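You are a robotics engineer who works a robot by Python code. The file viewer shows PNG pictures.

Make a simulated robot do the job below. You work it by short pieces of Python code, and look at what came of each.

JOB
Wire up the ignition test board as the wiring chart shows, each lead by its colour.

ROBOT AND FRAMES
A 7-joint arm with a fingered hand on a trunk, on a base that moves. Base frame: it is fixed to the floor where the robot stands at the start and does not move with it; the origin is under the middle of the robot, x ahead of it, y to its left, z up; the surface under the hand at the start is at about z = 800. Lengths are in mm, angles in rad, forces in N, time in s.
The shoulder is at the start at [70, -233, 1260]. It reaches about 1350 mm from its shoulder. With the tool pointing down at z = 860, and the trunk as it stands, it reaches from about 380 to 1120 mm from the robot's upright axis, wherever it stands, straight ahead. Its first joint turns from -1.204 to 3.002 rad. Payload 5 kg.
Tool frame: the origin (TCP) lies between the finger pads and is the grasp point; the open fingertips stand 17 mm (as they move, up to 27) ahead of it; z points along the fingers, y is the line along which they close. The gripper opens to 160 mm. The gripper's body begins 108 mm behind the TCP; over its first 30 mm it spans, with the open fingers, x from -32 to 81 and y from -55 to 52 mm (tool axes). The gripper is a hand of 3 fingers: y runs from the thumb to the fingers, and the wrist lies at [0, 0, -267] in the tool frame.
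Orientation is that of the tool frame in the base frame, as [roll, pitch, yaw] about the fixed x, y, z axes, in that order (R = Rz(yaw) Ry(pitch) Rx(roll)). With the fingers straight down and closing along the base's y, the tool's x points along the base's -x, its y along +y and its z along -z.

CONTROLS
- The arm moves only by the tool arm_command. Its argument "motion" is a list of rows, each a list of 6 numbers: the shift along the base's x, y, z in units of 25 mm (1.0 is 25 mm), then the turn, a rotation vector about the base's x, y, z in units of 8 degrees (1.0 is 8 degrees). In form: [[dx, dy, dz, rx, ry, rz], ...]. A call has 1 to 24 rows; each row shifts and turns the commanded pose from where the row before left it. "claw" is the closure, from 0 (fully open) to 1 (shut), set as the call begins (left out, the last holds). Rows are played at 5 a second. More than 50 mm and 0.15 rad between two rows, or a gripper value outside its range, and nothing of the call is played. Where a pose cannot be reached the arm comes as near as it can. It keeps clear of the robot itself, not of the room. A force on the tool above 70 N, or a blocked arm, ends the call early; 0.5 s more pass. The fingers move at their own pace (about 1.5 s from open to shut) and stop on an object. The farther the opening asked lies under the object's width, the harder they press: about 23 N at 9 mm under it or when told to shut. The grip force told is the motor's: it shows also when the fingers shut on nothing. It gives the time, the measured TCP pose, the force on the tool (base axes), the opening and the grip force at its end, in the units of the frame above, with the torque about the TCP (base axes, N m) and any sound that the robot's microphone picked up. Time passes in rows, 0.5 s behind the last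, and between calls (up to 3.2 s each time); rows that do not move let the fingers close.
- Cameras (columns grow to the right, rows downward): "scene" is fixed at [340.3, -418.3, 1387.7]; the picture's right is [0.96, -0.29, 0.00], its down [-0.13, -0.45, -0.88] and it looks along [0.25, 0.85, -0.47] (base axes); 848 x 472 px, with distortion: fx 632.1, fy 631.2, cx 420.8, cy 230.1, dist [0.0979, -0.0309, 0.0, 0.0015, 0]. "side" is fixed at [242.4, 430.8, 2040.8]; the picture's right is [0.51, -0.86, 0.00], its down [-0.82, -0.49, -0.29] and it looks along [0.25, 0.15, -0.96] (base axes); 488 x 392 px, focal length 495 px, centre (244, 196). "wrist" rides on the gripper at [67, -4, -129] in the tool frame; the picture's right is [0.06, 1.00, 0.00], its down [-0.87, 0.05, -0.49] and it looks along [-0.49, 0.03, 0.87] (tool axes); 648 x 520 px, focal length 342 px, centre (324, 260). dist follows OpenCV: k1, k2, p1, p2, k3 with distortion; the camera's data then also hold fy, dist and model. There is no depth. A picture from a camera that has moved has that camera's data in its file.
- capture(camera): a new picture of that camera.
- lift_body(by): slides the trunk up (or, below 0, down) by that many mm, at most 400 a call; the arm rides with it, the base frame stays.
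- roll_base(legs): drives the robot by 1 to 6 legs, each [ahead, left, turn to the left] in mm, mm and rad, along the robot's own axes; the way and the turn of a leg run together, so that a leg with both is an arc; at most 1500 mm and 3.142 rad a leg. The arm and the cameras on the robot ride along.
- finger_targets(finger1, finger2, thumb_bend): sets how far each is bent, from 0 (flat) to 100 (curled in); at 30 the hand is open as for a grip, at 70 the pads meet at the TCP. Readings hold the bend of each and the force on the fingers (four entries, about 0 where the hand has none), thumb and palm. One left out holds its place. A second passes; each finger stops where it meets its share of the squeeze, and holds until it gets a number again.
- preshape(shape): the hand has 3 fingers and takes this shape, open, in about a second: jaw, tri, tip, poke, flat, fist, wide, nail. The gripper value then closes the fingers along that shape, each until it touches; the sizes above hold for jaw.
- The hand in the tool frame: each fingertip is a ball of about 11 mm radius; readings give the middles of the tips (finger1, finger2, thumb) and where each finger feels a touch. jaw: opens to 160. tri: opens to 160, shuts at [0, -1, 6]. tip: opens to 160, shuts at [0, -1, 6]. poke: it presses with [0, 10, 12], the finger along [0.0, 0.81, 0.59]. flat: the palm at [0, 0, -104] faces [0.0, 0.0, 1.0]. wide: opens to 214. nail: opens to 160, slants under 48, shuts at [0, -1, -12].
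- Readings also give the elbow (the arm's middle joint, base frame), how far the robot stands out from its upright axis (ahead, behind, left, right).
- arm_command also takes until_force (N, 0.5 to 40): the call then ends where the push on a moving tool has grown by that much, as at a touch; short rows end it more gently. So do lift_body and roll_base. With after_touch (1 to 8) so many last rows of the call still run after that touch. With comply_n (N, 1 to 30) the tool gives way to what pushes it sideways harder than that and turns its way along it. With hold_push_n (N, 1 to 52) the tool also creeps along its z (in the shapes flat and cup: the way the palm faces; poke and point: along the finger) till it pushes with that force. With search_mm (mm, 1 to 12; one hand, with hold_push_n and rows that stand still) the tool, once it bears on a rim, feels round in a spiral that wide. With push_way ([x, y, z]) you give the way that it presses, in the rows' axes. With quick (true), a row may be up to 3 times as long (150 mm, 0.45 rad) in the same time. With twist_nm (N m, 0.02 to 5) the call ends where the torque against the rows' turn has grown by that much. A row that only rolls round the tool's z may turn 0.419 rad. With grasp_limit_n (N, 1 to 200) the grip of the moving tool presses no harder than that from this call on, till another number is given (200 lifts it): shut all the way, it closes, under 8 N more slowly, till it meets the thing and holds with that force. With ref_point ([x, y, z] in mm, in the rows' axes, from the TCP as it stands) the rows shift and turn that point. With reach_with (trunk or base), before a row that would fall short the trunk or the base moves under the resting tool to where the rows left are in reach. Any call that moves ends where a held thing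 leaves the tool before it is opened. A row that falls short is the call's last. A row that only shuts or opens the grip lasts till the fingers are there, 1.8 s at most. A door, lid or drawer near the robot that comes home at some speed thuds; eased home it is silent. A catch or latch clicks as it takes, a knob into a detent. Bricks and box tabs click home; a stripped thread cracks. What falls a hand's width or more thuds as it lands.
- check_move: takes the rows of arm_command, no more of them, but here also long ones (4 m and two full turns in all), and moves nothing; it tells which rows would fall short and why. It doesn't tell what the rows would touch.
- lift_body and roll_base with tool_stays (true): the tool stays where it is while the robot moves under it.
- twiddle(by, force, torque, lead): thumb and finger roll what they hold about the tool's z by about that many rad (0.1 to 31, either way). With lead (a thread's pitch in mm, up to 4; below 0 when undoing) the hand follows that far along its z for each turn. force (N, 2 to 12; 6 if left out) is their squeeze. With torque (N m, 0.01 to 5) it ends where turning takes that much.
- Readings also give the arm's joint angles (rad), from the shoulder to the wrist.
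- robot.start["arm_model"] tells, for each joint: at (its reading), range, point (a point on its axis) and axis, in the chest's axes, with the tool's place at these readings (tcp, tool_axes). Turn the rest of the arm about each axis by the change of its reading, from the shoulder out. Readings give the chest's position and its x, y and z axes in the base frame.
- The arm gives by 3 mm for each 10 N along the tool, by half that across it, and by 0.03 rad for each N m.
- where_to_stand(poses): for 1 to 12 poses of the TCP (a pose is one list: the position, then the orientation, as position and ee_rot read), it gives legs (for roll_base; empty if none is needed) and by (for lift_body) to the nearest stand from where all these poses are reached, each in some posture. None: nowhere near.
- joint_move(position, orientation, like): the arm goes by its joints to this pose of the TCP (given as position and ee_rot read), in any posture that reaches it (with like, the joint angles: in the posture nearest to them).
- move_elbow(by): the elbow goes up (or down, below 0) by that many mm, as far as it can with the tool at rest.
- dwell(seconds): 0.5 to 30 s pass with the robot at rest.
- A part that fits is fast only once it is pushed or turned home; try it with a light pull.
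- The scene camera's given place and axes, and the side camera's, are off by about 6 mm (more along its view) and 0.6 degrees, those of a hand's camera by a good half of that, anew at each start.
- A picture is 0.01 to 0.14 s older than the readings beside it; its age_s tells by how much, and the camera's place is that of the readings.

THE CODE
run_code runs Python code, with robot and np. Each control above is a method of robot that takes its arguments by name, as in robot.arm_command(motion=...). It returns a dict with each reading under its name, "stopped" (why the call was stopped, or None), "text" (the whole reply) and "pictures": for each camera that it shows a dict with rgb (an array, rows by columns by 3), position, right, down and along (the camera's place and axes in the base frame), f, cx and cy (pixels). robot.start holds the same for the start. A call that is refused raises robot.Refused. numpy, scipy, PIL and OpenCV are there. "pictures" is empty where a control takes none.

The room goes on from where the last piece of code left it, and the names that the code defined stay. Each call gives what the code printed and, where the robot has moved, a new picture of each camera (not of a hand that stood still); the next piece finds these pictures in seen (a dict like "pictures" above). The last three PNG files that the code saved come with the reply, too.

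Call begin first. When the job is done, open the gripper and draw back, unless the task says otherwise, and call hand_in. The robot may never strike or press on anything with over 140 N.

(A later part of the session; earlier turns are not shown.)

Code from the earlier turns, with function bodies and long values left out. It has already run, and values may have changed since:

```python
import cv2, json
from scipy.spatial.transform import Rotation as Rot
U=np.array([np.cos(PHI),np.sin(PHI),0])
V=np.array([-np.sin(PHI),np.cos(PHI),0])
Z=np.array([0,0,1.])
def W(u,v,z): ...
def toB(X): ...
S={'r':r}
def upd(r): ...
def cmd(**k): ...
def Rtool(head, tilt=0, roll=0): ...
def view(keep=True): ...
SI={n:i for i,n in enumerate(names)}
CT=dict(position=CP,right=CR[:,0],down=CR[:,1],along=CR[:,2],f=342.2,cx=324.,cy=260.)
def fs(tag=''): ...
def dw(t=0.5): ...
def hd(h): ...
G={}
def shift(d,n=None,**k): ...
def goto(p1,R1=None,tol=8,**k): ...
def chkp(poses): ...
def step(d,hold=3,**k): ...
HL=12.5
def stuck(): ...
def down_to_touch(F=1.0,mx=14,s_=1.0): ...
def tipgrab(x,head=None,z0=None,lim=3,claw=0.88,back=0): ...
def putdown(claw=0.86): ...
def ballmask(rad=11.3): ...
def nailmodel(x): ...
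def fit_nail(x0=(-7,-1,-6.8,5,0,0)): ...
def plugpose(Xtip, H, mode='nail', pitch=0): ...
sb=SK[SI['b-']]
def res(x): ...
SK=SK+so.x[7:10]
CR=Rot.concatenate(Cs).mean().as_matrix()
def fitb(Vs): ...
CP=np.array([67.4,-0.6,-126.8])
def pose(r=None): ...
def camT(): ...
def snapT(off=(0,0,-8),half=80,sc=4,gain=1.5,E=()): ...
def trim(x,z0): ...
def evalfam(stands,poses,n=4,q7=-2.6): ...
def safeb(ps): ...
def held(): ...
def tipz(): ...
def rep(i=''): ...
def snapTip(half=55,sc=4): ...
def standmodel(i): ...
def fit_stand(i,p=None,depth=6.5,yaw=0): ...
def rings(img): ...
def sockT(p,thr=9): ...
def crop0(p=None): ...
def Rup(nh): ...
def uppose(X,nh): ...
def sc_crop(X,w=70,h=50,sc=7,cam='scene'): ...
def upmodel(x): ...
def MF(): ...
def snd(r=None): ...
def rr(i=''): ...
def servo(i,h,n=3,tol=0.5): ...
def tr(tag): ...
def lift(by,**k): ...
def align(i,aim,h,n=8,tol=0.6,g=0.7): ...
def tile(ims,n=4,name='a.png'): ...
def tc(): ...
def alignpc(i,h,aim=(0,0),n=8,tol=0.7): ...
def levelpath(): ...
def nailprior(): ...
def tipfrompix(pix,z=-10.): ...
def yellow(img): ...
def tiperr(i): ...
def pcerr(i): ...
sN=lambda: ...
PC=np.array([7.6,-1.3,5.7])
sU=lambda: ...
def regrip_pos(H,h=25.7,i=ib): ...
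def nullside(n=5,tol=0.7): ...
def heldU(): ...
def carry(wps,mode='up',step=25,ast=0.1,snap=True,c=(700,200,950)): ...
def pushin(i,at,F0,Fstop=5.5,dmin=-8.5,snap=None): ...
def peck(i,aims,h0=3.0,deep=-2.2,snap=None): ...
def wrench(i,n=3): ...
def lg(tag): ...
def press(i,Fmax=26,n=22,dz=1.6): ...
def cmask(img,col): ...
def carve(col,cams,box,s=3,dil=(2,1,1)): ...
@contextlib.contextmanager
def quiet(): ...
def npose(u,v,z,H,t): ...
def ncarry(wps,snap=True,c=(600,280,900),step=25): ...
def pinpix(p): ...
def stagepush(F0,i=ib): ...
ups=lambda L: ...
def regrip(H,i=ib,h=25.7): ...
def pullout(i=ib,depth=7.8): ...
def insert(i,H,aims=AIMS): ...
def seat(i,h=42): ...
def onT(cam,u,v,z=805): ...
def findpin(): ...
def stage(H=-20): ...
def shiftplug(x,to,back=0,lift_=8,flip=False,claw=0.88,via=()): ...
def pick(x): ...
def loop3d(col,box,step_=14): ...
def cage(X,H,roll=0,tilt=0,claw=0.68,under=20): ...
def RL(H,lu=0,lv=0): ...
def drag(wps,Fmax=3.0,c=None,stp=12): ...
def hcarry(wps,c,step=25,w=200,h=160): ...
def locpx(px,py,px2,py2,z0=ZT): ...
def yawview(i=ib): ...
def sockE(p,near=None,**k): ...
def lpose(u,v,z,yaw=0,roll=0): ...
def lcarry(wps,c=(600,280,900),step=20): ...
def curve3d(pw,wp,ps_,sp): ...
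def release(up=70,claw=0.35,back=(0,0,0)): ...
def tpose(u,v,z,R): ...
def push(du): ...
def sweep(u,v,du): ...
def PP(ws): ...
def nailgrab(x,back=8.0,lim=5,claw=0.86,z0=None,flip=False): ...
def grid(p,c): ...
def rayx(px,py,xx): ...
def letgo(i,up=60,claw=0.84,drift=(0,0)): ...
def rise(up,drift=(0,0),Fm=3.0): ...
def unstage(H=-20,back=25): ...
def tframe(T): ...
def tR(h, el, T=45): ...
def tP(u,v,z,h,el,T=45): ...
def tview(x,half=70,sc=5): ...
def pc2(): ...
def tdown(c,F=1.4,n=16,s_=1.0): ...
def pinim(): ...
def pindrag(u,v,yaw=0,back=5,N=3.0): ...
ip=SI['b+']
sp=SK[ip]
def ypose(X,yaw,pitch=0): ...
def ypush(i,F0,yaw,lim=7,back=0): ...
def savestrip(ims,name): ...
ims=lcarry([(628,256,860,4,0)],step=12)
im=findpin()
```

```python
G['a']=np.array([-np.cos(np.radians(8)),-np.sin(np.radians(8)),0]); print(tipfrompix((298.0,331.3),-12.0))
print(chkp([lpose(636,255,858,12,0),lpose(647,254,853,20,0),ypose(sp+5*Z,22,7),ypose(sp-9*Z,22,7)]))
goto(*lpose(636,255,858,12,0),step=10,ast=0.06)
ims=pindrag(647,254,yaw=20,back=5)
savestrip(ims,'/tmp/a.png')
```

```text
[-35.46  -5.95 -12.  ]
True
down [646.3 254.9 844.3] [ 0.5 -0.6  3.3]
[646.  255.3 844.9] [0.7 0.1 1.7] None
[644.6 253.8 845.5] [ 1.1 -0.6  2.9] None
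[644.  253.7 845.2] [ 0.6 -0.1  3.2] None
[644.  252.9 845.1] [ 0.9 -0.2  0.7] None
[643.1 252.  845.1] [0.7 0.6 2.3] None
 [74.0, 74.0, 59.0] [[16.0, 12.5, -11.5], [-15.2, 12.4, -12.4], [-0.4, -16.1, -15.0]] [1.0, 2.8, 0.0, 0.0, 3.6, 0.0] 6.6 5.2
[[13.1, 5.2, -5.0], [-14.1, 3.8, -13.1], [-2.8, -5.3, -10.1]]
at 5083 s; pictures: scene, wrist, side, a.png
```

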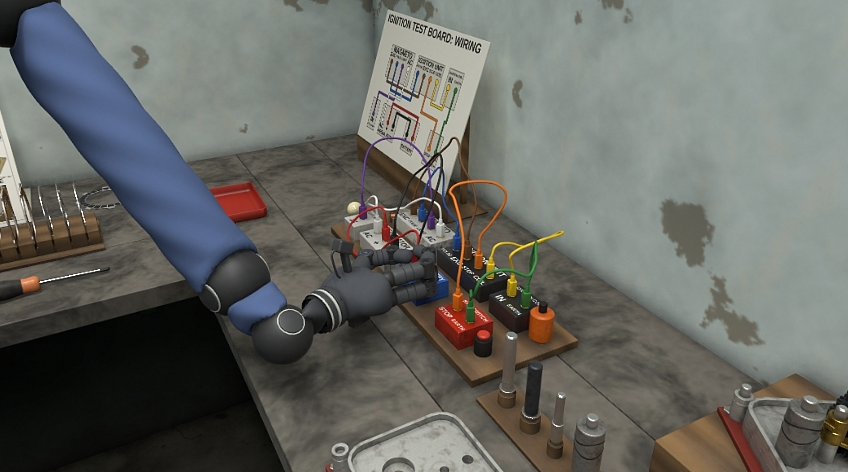

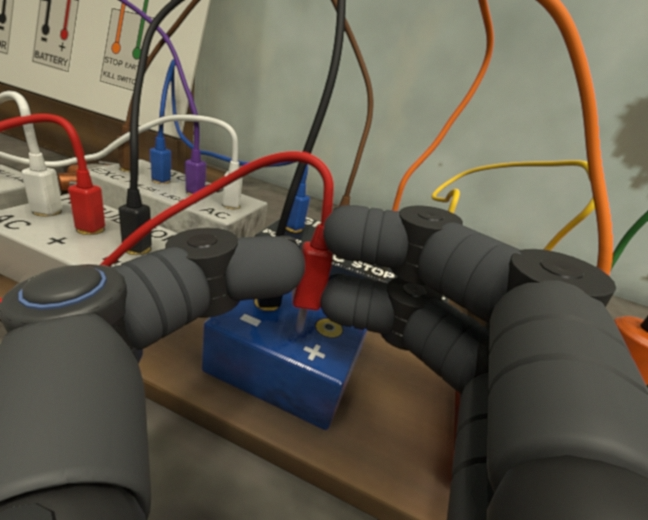

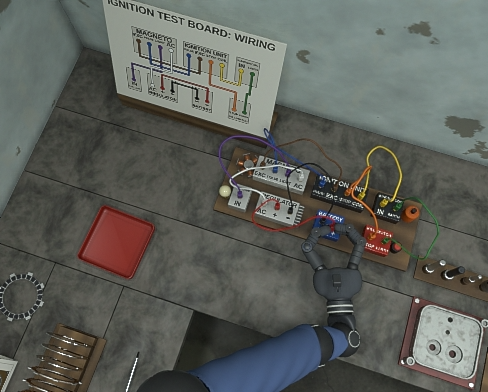

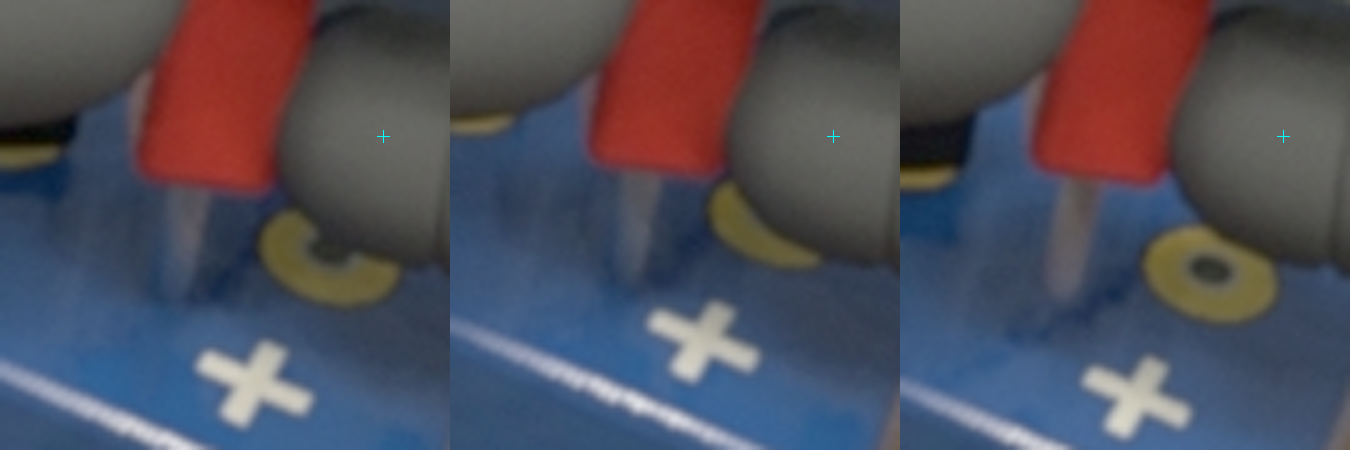

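```python
import types
names=[k for k,v in globals().items() if isinstance(v,types.FunctionType)]
print(names)
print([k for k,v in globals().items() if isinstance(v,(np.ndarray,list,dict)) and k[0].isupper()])
im=findpin(); savestrip([im,snapT()],'/tmp/a.png')
```

```text
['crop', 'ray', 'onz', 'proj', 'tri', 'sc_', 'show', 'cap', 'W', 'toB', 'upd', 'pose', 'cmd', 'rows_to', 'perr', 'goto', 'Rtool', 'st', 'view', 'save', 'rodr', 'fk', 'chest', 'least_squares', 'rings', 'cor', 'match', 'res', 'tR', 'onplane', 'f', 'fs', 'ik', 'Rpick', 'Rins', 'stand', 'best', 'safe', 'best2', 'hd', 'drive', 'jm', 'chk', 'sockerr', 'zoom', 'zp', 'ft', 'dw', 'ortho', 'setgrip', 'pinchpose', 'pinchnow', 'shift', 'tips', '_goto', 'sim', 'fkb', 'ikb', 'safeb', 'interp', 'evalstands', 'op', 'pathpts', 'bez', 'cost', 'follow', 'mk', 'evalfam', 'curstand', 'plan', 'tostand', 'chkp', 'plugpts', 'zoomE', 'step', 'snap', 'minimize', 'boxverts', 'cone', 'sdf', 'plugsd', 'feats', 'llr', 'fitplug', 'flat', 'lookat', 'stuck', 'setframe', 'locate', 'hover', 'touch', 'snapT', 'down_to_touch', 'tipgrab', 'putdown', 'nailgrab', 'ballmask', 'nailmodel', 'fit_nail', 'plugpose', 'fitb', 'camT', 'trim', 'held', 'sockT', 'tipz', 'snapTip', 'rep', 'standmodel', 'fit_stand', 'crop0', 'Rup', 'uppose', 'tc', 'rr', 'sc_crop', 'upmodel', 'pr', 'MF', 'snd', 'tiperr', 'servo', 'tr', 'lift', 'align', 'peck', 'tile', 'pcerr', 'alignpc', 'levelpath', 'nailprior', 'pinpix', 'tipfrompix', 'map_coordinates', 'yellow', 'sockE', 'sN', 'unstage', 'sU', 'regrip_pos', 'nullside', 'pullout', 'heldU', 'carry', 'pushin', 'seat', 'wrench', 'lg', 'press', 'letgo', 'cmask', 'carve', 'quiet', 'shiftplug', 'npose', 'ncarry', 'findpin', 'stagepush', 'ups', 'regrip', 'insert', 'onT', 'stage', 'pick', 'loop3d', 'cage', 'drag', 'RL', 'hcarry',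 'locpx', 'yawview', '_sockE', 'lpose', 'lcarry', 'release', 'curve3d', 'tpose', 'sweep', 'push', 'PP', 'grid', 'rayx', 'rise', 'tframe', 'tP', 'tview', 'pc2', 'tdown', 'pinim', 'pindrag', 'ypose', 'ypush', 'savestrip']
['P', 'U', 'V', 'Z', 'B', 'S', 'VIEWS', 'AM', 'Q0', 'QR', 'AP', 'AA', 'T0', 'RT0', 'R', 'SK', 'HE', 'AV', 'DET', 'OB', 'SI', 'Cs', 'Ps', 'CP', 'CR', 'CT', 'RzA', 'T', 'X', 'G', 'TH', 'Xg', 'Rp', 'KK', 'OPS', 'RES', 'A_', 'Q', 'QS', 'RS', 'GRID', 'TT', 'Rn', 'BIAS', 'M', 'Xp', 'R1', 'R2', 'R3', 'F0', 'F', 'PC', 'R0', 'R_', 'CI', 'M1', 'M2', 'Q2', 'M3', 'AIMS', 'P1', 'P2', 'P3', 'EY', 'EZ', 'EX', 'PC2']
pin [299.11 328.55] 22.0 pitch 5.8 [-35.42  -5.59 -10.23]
at 5084 s; pictures: scene, wrist, side, a.png
```

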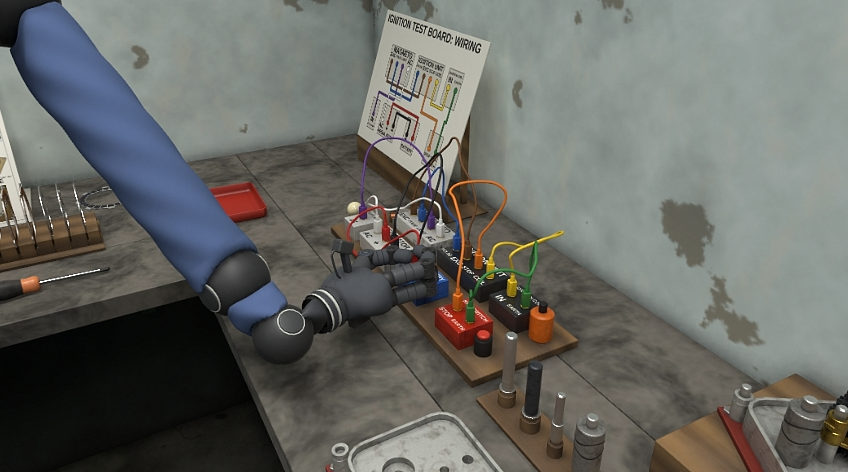

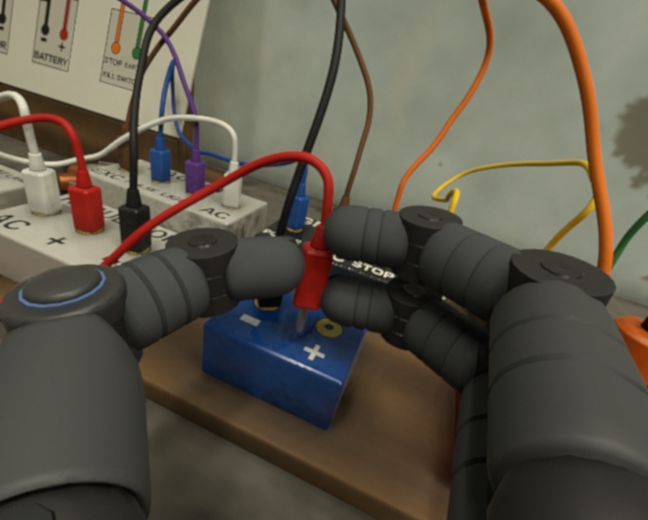

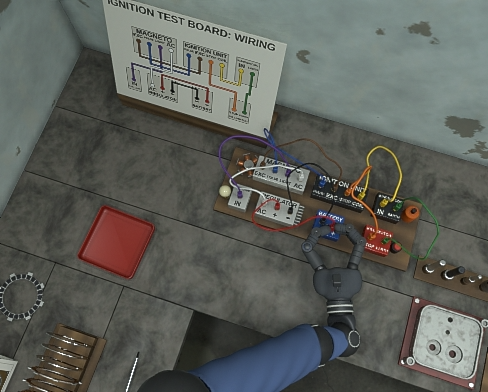

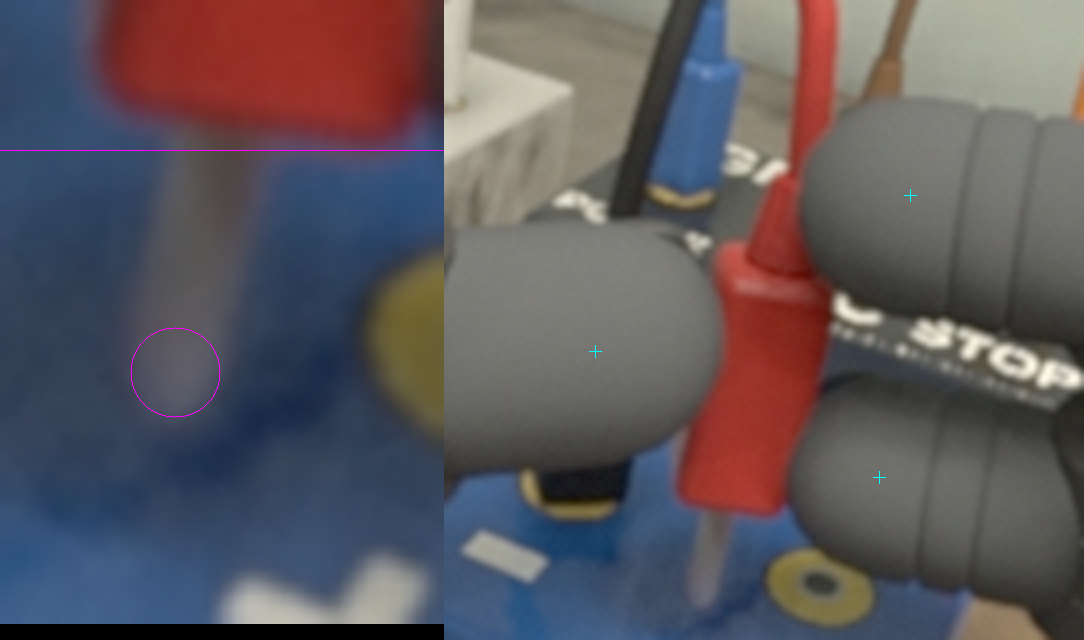

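```python
def rx(px,xv):
    d=CR@np.array([(px[0]-324)/CT['f'],(px[1]-260)/CT['f'],1]);return CP+d*(xv-CP[0])/d[0]
for n_,px,xv in (('thDIP',(203,240),12),('thPIP',(62,286),14),('f1DIP',(428,213),27),('f1PIP',(563,264),29)):
    print(n_,rx(px,xv).round(1), (CT['f']/((rx(px,xv)-CP)@CR[:,2])).round(2))
print(HL); print(toB(SK[SI['kSTOP']]),toB(sb),toB(sp))
from PIL import Image
a=view(False)['rgb'][170:400]; Image.fromarray(cv2.resize(a,None,fx=2.8,fy=2.8,interpolation=cv2.INTER_CUBIC)).save('/tmp/a.png')
```

```text
thDIP [ 12.  -39.6 -19. ] 2.86
thPIP [ 14.  -64.9 -53.3] 3.89
f1DIP [ 27.   36.7 -19.1] 2.99
f1PIP [ 29.   60.5 -53.9] 4.08
12.5
[660.44 153.53 847.39] [661.16 276.5  847.  ] [660.9  242.93 847.39]
at 5084 s; pictures: a.png
```

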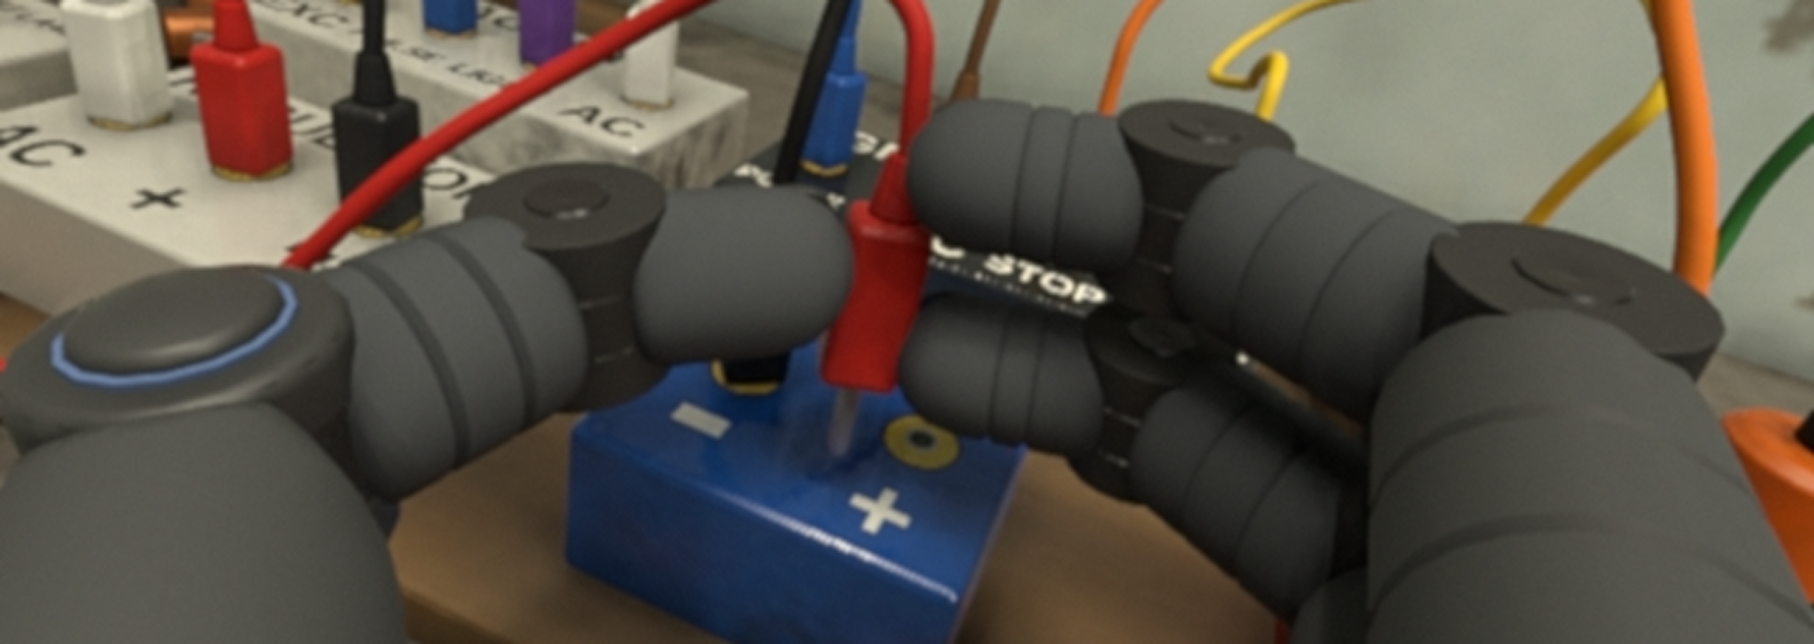

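```python
def chain(pts,rs,n=8):
    out=[]
    for a,b,ra,rb in zip(pts[:-1],pts[1:],rs[:-1],rs[1:]):
        for t in np.linspace(0,1,n): out.append(np.r_[np.array(a)*(1-t)+np.array(b)*t,ra*(1-t)+rb*t])
    return out
HT=np.array(chain([(0,-16,-15),(0,-39.6,-19),(0,-65,-53),(0,-42,-115)],[11,12.3,15,15]))
HF=np.array(sum([chain([(s*15,12.4,-12),(s*15,36.7,-19),(s*15,60.5,-54),(s*15,40,-115)],[10.5,10.7,13,13]) for s in(1,-1)],[]))
def boxd(Pw,c,half,yaw=0):
    d=Pw-c; l=np.stack([d@hd(yaw),d@hd(yaw+90),d[:,2]],1); q=np.abs(l)-half
    return np.linalg.norm(np.maximum(q,0),axis=1)+np.minimum(q.max(1),0)
def plugd(Pw,s,yaw):
    d1=boxd(Pw,s+Z*12.5,np.array([6.5,6.5,12.5]),yaw) if yaw is not None else np.hypot(np.maximum(np.linalg.norm((Pw-s)[:,:2],axis=1)-9,0),np.maximum(Pw[:,2]-s[2]-25,0))
    d2=np.hypot(np.maximum(np.linalg.norm((Pw-s)[:,:2],axis=1)-3.5,0),np.maximum(Pw[:,2]-s[2]-35,0))
    return np.minimum(d1,d2)
def clear(p_,R_):
    Hh=np.vstack([HT,HF]); Pw=p_+Hh[:,:3]@R_.T
    kb=boxd(Pw,W(662,136.5,826),np.array([27,36,20]))
    bt=boxd(Pw,W(662,260,826),np.array([27,33,20]))
    return [round(float((x-Hh[:,3]).min()),1) for x in (plugd(Pw,sb,35),plugd(Pw,SK[SI['kSTOP']],None),kb,bt)]
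def rpose(X,yaw,pitch=0,roll=0,tip=None):
    tip=G['tip'] if tip is None else tip
    R=Rot.from_rotvec(Z*np.radians(yaw)).as_matrix()@Rot.from_rotvec(V*np.radians(pitch)).as_matrix()@Rot.from_rotvec(-U*np.radians(roll)).as_matrix()@plugpose(sb,0)[1]
    return X-R@tip,R
tp=np.array([-34.3,-5.5,-11.5])
print('now',clear(*pose()))
for roll in (0,-8):
  for yaw in (15,20,24,28,32):
    print(roll,yaw,[clear(*rpose(sp+Z*h,yaw,0,roll,tp)) for h in (3,-3)],clear(*rpose(sp-Z*8,yaw,0,roll,np.array([-34.3,-5.5,-7]))))
print('rehearsal',clear(*rpose(sp-Z*8,22,7,0,np.array([-35,-4.5,-5]))))
```

```text
now [14.4, 22.3, 24.3, 18.3]
0 15 [[-1.0, 9.1, 19.7, 15.5], [-4.2, 8.2, 13.7, 9.5]] [-0.0, 11.0, 8.7, 4.5]
0 20 [[1.3, 3.4, 19.3, 15.5], [-1.2, 2.1, 13.3, 9.5]] [3.1, 4.5, 8.5, 4.5]
0 24 [[3.4, -0.6, 19.3, 15.5], [1.3, -2.3, 13.3, 9.5]] [5.6, -0.6, 8.3, 4.5]
0 28 [[5.5, -3.5, 18.9, 15.5], [3.7, -5.9, 12.9, 9.5]] [7.9, -5.3, 8.3, 4.5]
0 32 [[7.7, -5.0, 18.7, 15.5], [5.6, -8.1, 12.7, 9.5]] [9.5, -9.1, 7.9, 4.5]
-8 15 [[0.6, 5.7, 10.7, 13.2], [-1.6, 5.7, 4.7, 7.3]] [0.6, 8.3, -0.1, 2.5]
-8 20 [[3.3, -0.8, 10.7, 13.2], [0.9, -0.8, 4.7, 7.2]] [3.7, 2.0, -0.3, 2.5]
-8 24 [[5.3, -5.5, 10.7, 13.2], [3.1, -5.5, 4.7, 7.2]] [6.1, -3.5, -0.3, 2.4]
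-8 28 [[7.2, -9.3, 10.7, 13.2], [5.3, -9.3, 4.7, 7.2]] [8.5, -8.5, -0.3, 2.4]
-8 32 [[9.1, -11.1, 10.7, 13.2], [6.8, -11.1, 4.7, 7.2]] [10.1, -12.4, -0.3, 2.3]
rehearsal [2.4, 2.0, 14.3, 5.7]
at 5084 s; pictures: none, as the robot has not moved
```

```python
tp=np.array([-34.3,-5.5,-11.0])
for roll in (0,4,8):
  for yaw in (20,22,24,27):
    print(roll,yaw,[clear(*rpose(sp+Z*h,yaw,0,roll,tp)) for h in (3,-3)],clear(*rpose(sp-Z*8,yaw,0,roll,np.array([-34.3,-5.5,-6.5]))))
p=view(False)
b=toB(SK[SI['kSTOP']])
savestrip([sc_crop(SK[SI['kSTOP']]+Z*15,30,35,8),sc_crop(sb+Z*15,30,35,8)],'/tmp/a.png')
```

```text
0 20 [[1.7, 3.6, 19.4, 15.5], [-0.7, 2.3, 13.4, 9.5]] [3.6, 4.8, 8.5, 4.5]
0 22 [[2.7, 1.4, 19.3, 15.5], [0.5, 0.0, 13.3, 9.5]] [4.8, 2.2, 8.5, 4.5]
0 24 [[3.8, -0.5, 19.3, 15.5], [1.7, -2.2, 13.3, 9.5]] [6.1, -0.4, 8.3, 4.5]
0 27 [[5.4, -2.9, 18.9, 15.5], [3.6, -5.1, 13.0, 9.5]] [7.8, -4.0, 8.3, 4.5]
4 20 [[0.4, 7.2, 23.5, 16.5], [-1.1, 4.8, 17.5, 10.5]] [3.3, 6.5, 12.7, 5.5]
4 22 [[1.6, 5.3, 23.4, 16.5], [0.1, 2.6, 17.4, 10.5]] [4.6, 4.0, 12.7, 5.5]
4 24 [[2.7, 3.6, 23.4, 16.5], [1.3, 0.6, 17.4, 10.5]] [5.8, 1.5, 12.5, 5.5]
4 27 [[4.4, 1.6, 22.9, 16.5], [3.1, -2.0, 16.9, 10.5]] [7.6, -2.0, 12.4, 5.5]
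8 20 [[-0.6, 11.4, 27.5, 14.0], [-1.3, 8.3, 21.5, 8.3]] [3.2, 8.9, 16.8, 4.4]
8 22 [[0.5, 9.7, 27.3, 14.4], [-0.1, 6.3, 21.4, 8.5]] [4.4, 6.5, 16.8, 4.7]
8 24 [[1.7, 8.2, 27.3, 14.6], [1.2, 4.5, 21.3, 8.7]] [5.6, 4.1, 16.5, 4.9]
8 27 [[3.5, 5.5, 26.7, 15.0], [2.9, 2.2, 20.8, 9.2]] [7.4, 0.8, 16.3, 5.2]
at 5084 s; pictures: a.png
```

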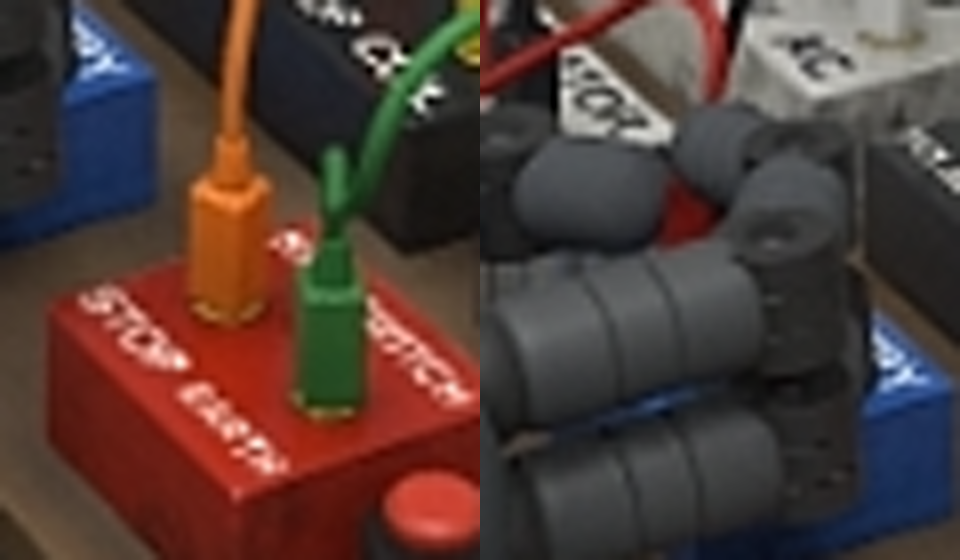

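```python
print(tipfrompix((299.1,328.8),-11.0)); G['pitch']=10
P=[rpose(W(648,244,855),22,0,3),rpose(sp+Z*6-hd(24)*6,24,0,4),rpose(sp+Z*5-hd(24)*2,24,0,4)]
print(chkp(P),[clear(*p_) for p_ in P])
dw(0.5); Fb=MF()
for p_,R_ in P:
    goto(p_,R_,step=4,ast=0.04); dw(0.5); print(toB(MF()-Fb).round(1),clear(*pose()),S['r'].get('touch'),S['r']['finger forces'])
    assert held()
d,p=tiperr(ip); print(toB(d),toB(S['e']))
savestrip([sN(),snapT()],'/tmp/a.png')
```

```text
[-34.89  -5.56 -11.  ]
True [[14.4, 16.4, 28.0, 21.5], [9.6, 7.9, 27.1, 20.1], [5.6, 5.9, 26.0, 19.1]]
[ 0.8 -0.1 -0.2] [15.0, 16.3, 28.0, 21.4] [[13.1, 4.8, -4.7], [-14.0, 3.9, -13.0], [-2.9, -5.8, -10.5]] [0.9, 2.8, 0.1, 0.0, 3.7, 0.1]
[ 0.5 -0.1  0.1] [9.9, 9.1, 28.7, 21.5] [[13.3, 5.0, -4.5], [-14.1, 3.4, -12.3], [-3.6, -5.7, -10.3]] [0.9, 2.8, 0.0, 0.0, 3.6, 0.0]
[ 0.2 -0.2 -0.1] [4.5, 5.6, 25.6, 19.1] [[13.0, 5.3, -4.1], [-13.3, 4.4, -12.2], [-3.5, -5.1, -9.9]] [1.0, 2.8, 0.1, 0.0, 3.8, 0.1]
[-1.33 -0.26  5.1 ] [ 0.61 -0.03  0.  ]
at 5097 s; pictures: scene, wrist, side, a.png
```

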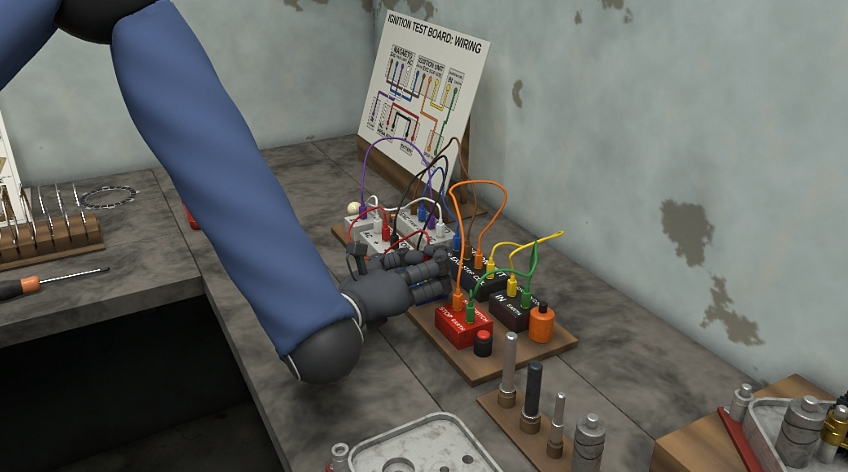

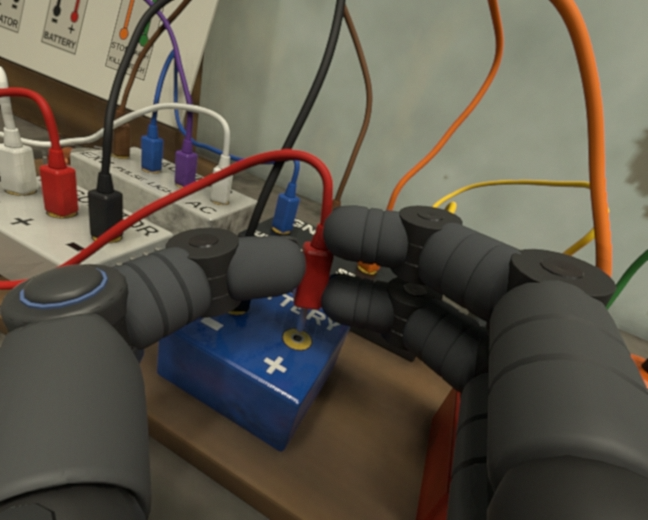

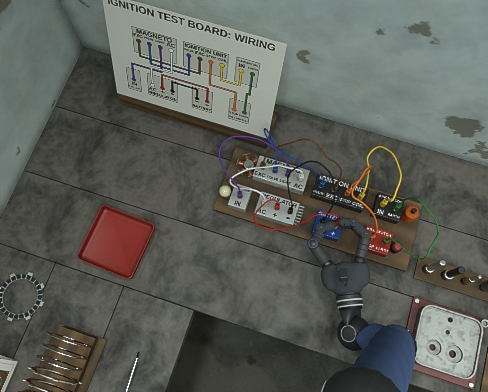

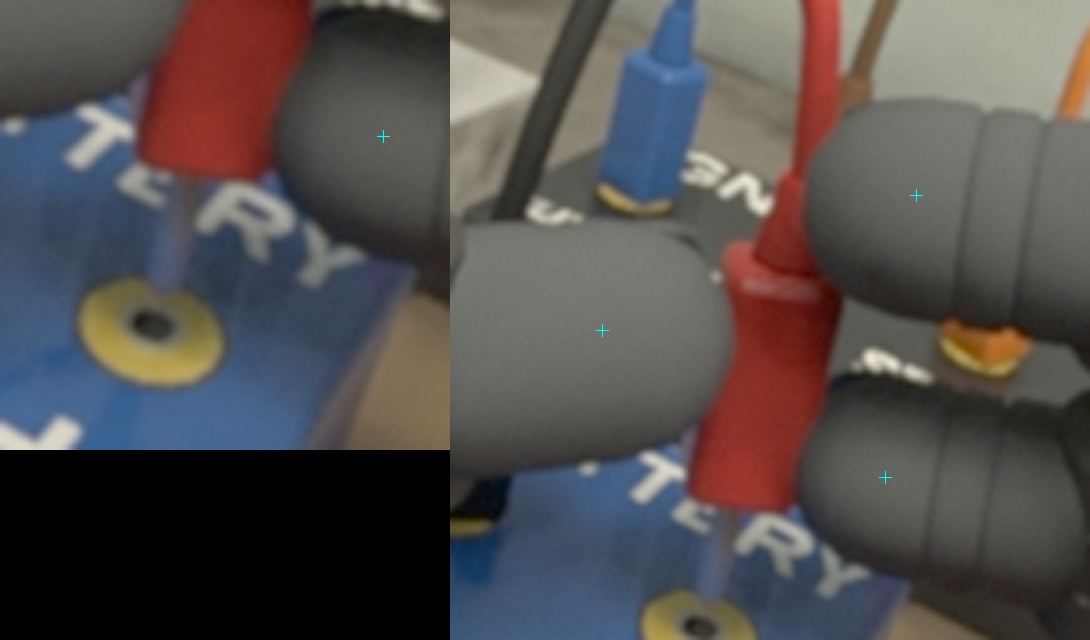

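```python
print(tipfrompix((299.6,327.8),-10.3))
ok,ims,F0,at=peck(ip,[(-0.3,-0.1),(-2.0,-0.9),(1.3,0.6),(0.4,-1.8),(-1.0,1.6)],deep=-2.8,snap=sN); print(ok,at,toB(MF()-F0),clear(*pose())); fs(); print(S['r'].get('touch'))
savestrip(ims[-4:],'/tmp/a.png')
```

```text
[-34.91  -5.38 -10.3 ]
aim (-0.3, -0.1) at [-0.1 -0.2  2.9]: [-0.1  0.7  2.3] F0.2 [ 2.3  0.5 -0.4] F-0.3 [-1.  -0.6  1.8] F0.0 [-0.1 -0.5  0. ] F-0.4 [ 1.3  0.6 -2.7] F-0.2 [ 1.6  0.5 -3.8] F1.3
True [1.58 0.51] [ 0.27 -0.33  1.27] [2.8, 1.9, 16.7, 10.2]
 [74.0, 73.0, 59.0] [[15.1, 11.9, -11.3], [-15.5, 12.9, -11.3], [0.9, -16.2, -13.3]] [1.9, 2.9, 0.0, 0.0, 4.1, 0.0] 4.5 5.2
[[12.9, 4.1, -4.6], [-14.2, 4.0, -11.9], [-3.7, -5.4, -9.4]]
at 5105 s; pictures: scene, wrist, side, a.png
```

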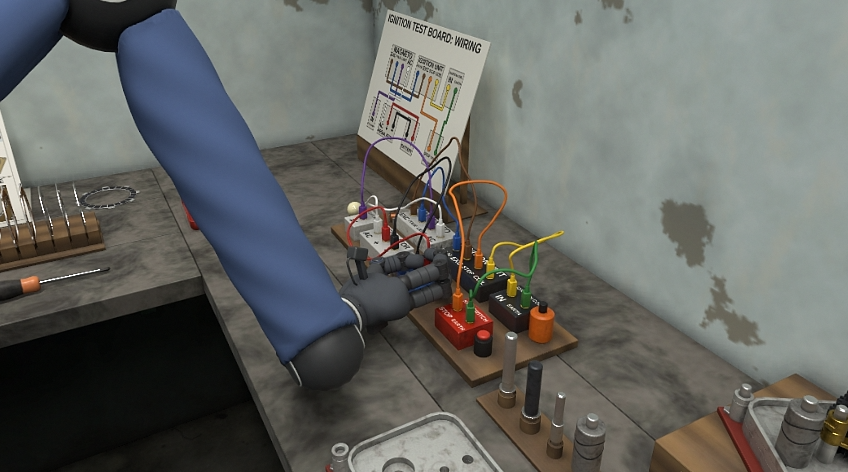

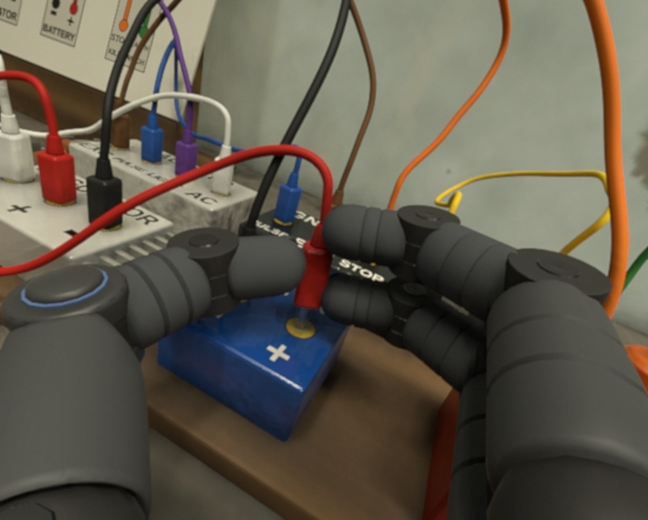

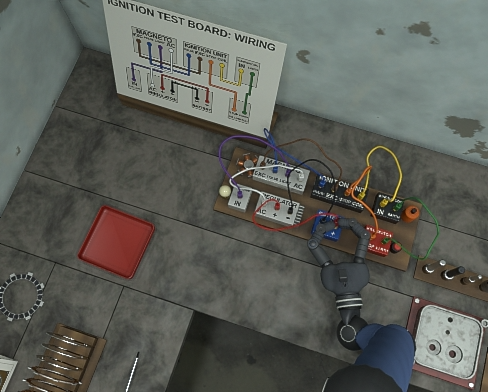

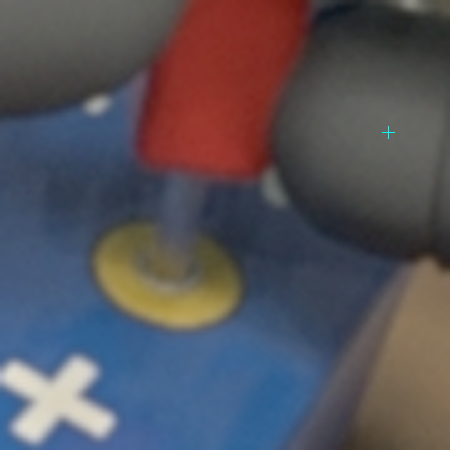

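```python
im=ypush(ip,F0,24,lim=6,back=3.5); print(clear(*pose())); fs(); print(S['r'].get('touch'))
savestrip([im,snapT()],'/tmp/a.png')
```

```text
[ 1.1 -0.2 -4.5] F[-0.3  0.7  1.8] 
[ 1.4  0.3 -6. ] F[0.5 0.  1.8] 
[-0.4  0.1 -5.7] F[0.8 0.  2.7] 
[-3.1 -1.1 -6.4] F[1.2 0.6 3. ] 
[-3.7 -1.4 -7.5] F[0.8 0.4 3.2] 
[-3.4 -1.4 -9.2] F[0.6 0.4 2.7] 
[-3.7 -1.6 -9.2] F[0.6 0.6 4.2] 
[ -4.   -1.6 -10.1] F[ 0.  -0.5  6. ] 
[6.0, 2.2, 10.7, 3.9]
 [74.0, 73.0, 60.0] [[15.3, 11.1, -12.0], [-15.5, 12.9, -11.3], [0.9, -16.2, -13.3]] [4.1, 3.5, 0.0, 0.1, 5.5, 0.0] 5.4 6.1
[[12.6, 5.4, -4.4], [-14.0, 3.7, -11.2], [-3.9, -6.5, -8.8]]
at 5114 s; pictures: scene, wrist, side, a.png
```

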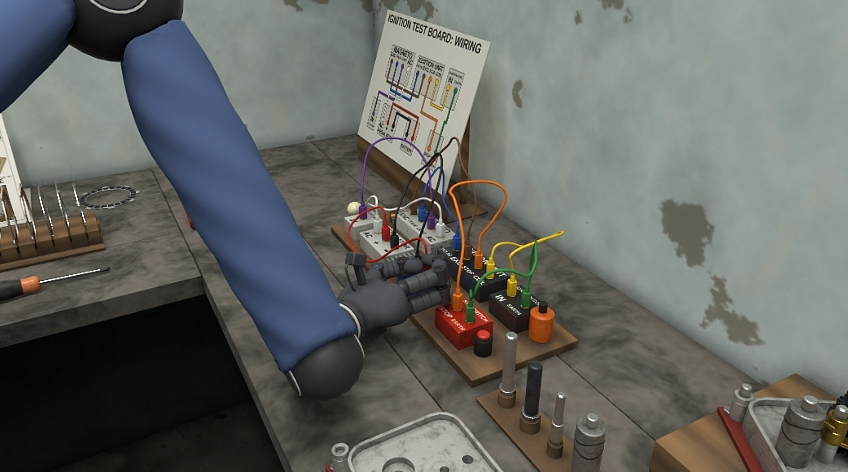

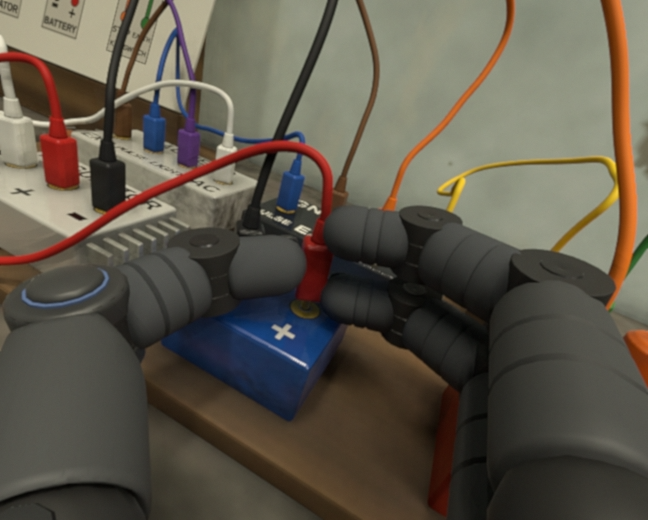

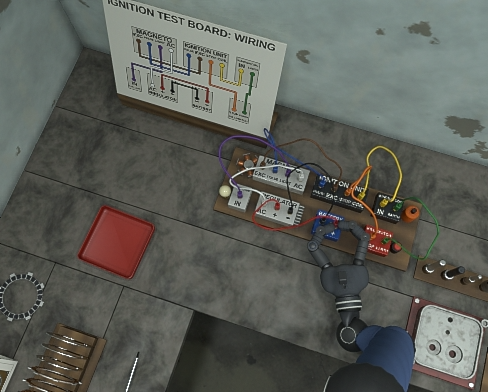

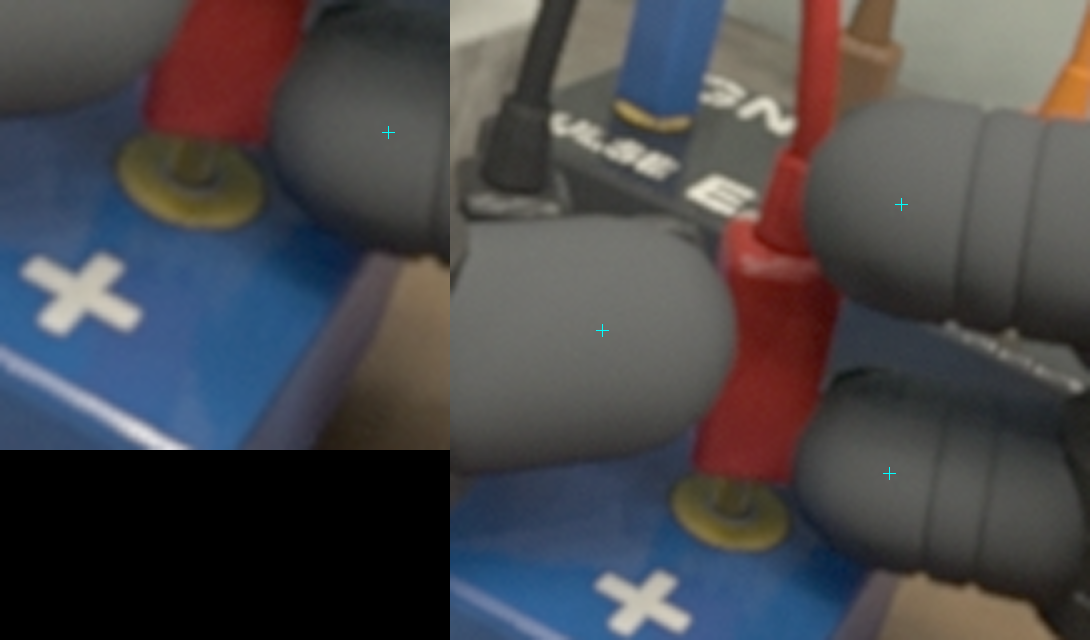

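```python
step(Z*1.5+hd(24)*0.3,2); cmd(motion=[[0]*6]*6,claw=0.91); ims=[sN()]; print(toB(MF()).round(1)); fs()
for k in range(3):
    step(-hd(22)*5+Z*0.5,2); print(toB(MF()).round(1),clear(*pose()))
ims.append(sN())
shift(-hd(15)*45+Z*10,n=3); ims.append(sc_crop(sp+Z*15,60,50,5)); print(toB(MF()).round(1))
savestrip(ims,'/tmp/a.png')
```

```text
[-0.4  0.3  0.2]
 [72.0, 71.0, 57.0] [[15.5, 16.9, -12.2], [-14.9, 18.1, -12.3], [-0.1, -20.3, -13.1]] [0.0, 0.4, 0.0, 0.0, 0.0, 0.0] 14.4 0.1
[0.  0.2 0.4] [10.2, 4.2, 12.6, 5.6]
[-0.7  0.1  0.1] [15.0, 7.3, 11.2, 4.6]
[-0.   0.  -0.2] [18.5, 9.3, 12.3, 6.2]
[-0.5 -0.3 -0.7]
at 5120 s; pictures: scene, wrist, side, a.png
```

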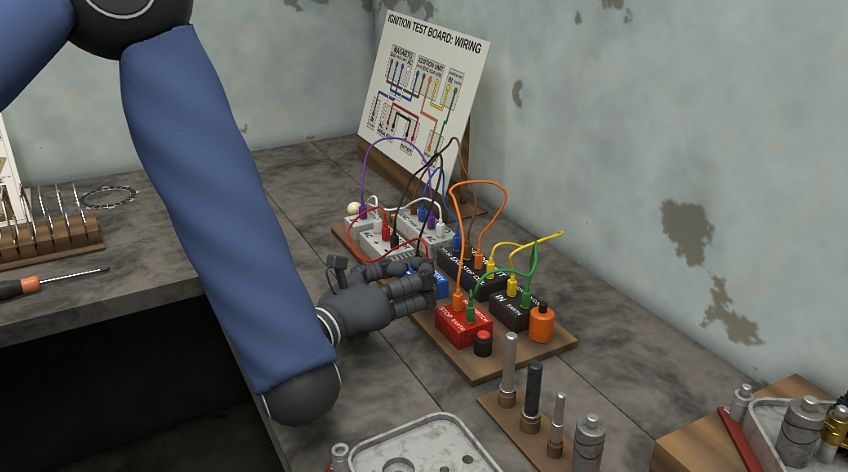

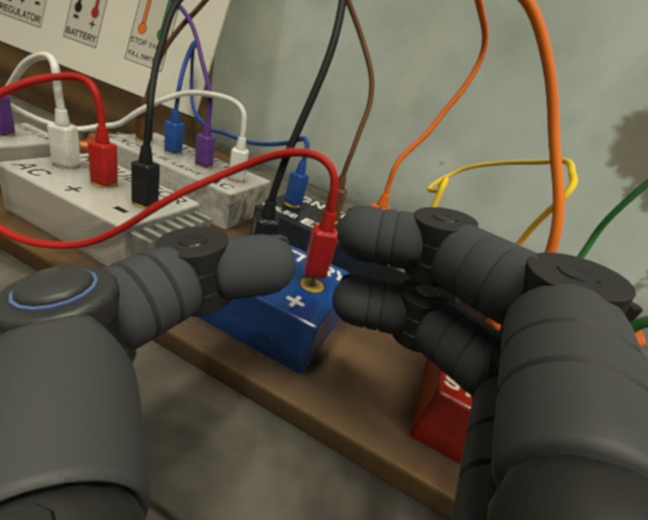

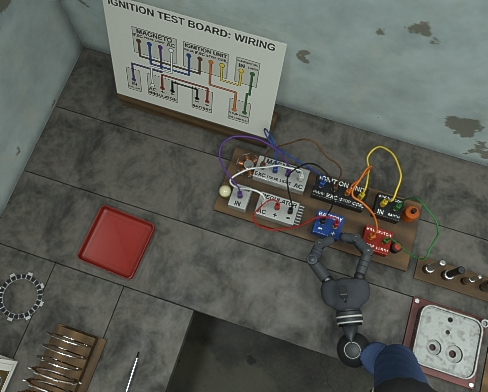

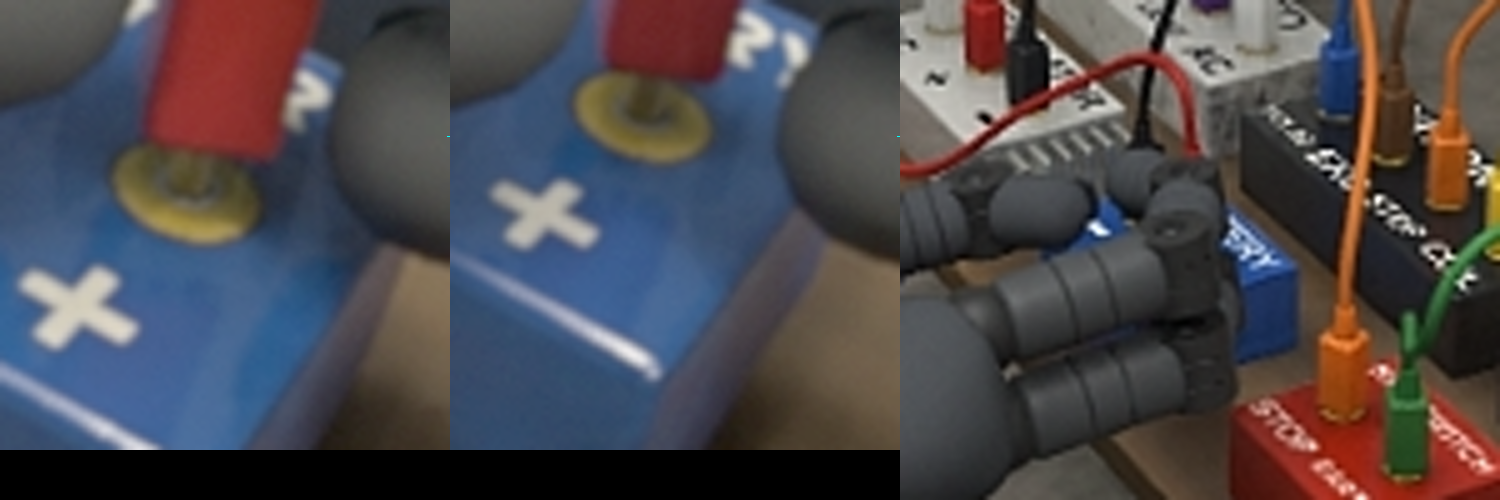

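```python
shift(-U*30+Z*20,n=2); shift(-U*10+Z*50+V*15,n=3)
with quiet():
    goto(W(545,255,990),Rtool(10,45),step=30); goto(W(550,280,1000),Rtool(20,0),step=30)
    upd(robot.preshape(shape='tip')); cmd(motion=[[0]*6]*4,claw=0.80)
    goto(W(560,275,975),Rtool(80,0)); goto(W(615,250,955),Rtool(80,0)); goto(W(650,236,945),Rtool(80,0))
dw(0.5); print(MF())
savestrip([yawview(ip),sc_crop(sp+Z*60,100,100,3)],'/tmp/a.png')
```

```text
[ 0.46 -0.28  0.38]
at 5136 s; pictures: scene, wrist, side, a.png
```

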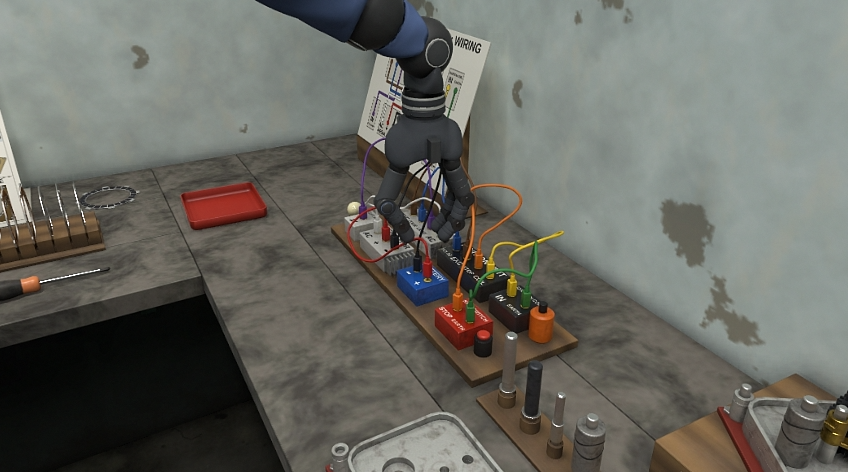

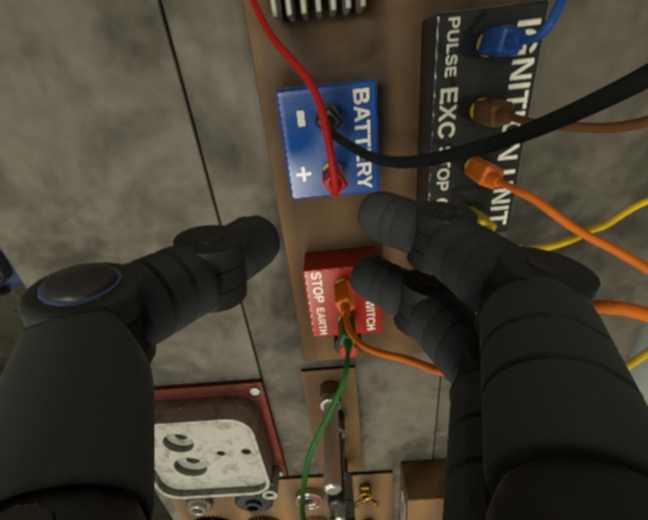

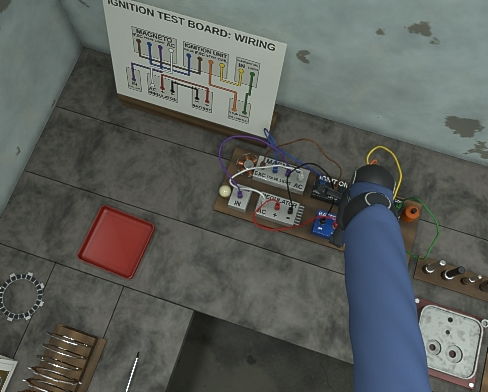

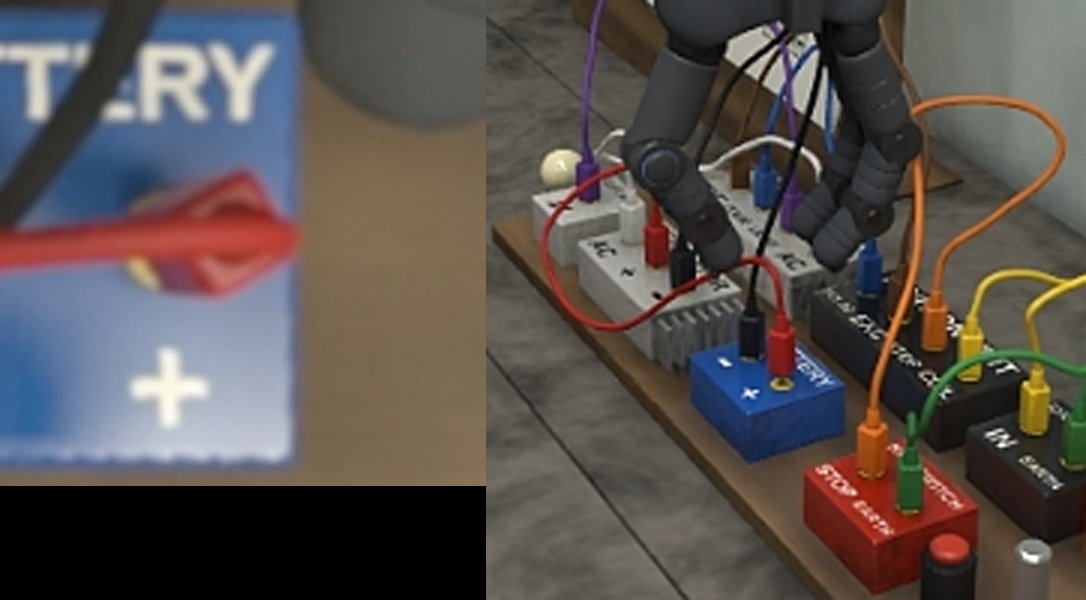

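```python
R1=Rtool(80,0)
goto(sp+Z*80-R1@PC,R1,step=10); print(MF().round(1))
goto(sp+Z*58-R1@PC,R1,step=10); d=alignpc(ip,55,n=2,tol=1.2); print(toB(d),toB(S['e']),MF().round(1)); ims=[sU()]
S['freeze']=S['e'].copy() if np.linalg.norm(S['e'])<2.5 else np.zeros(3)
cmd(motion=[[0]*6]*4,claw=0.86); step([0,0,-12],1); d=alignpc(ip,42.5,aim=(0.4,0.6),tol=0.7); print(toB(d),MF().round(1)); ims.append(sU())
savestrip(ims,'/tmp/a.png')
```

```text
[-0.5  0.   1. ]
[-1.14 -1.27 55.01] [1.13 0.47 0.  ] [-0.3 -0.2 -0.1]
[ 0.1   0.19 42.3 ] [-0.   0.1 -0.1]
at 5143 s; pictures: scene, wrist, side, a.png
```

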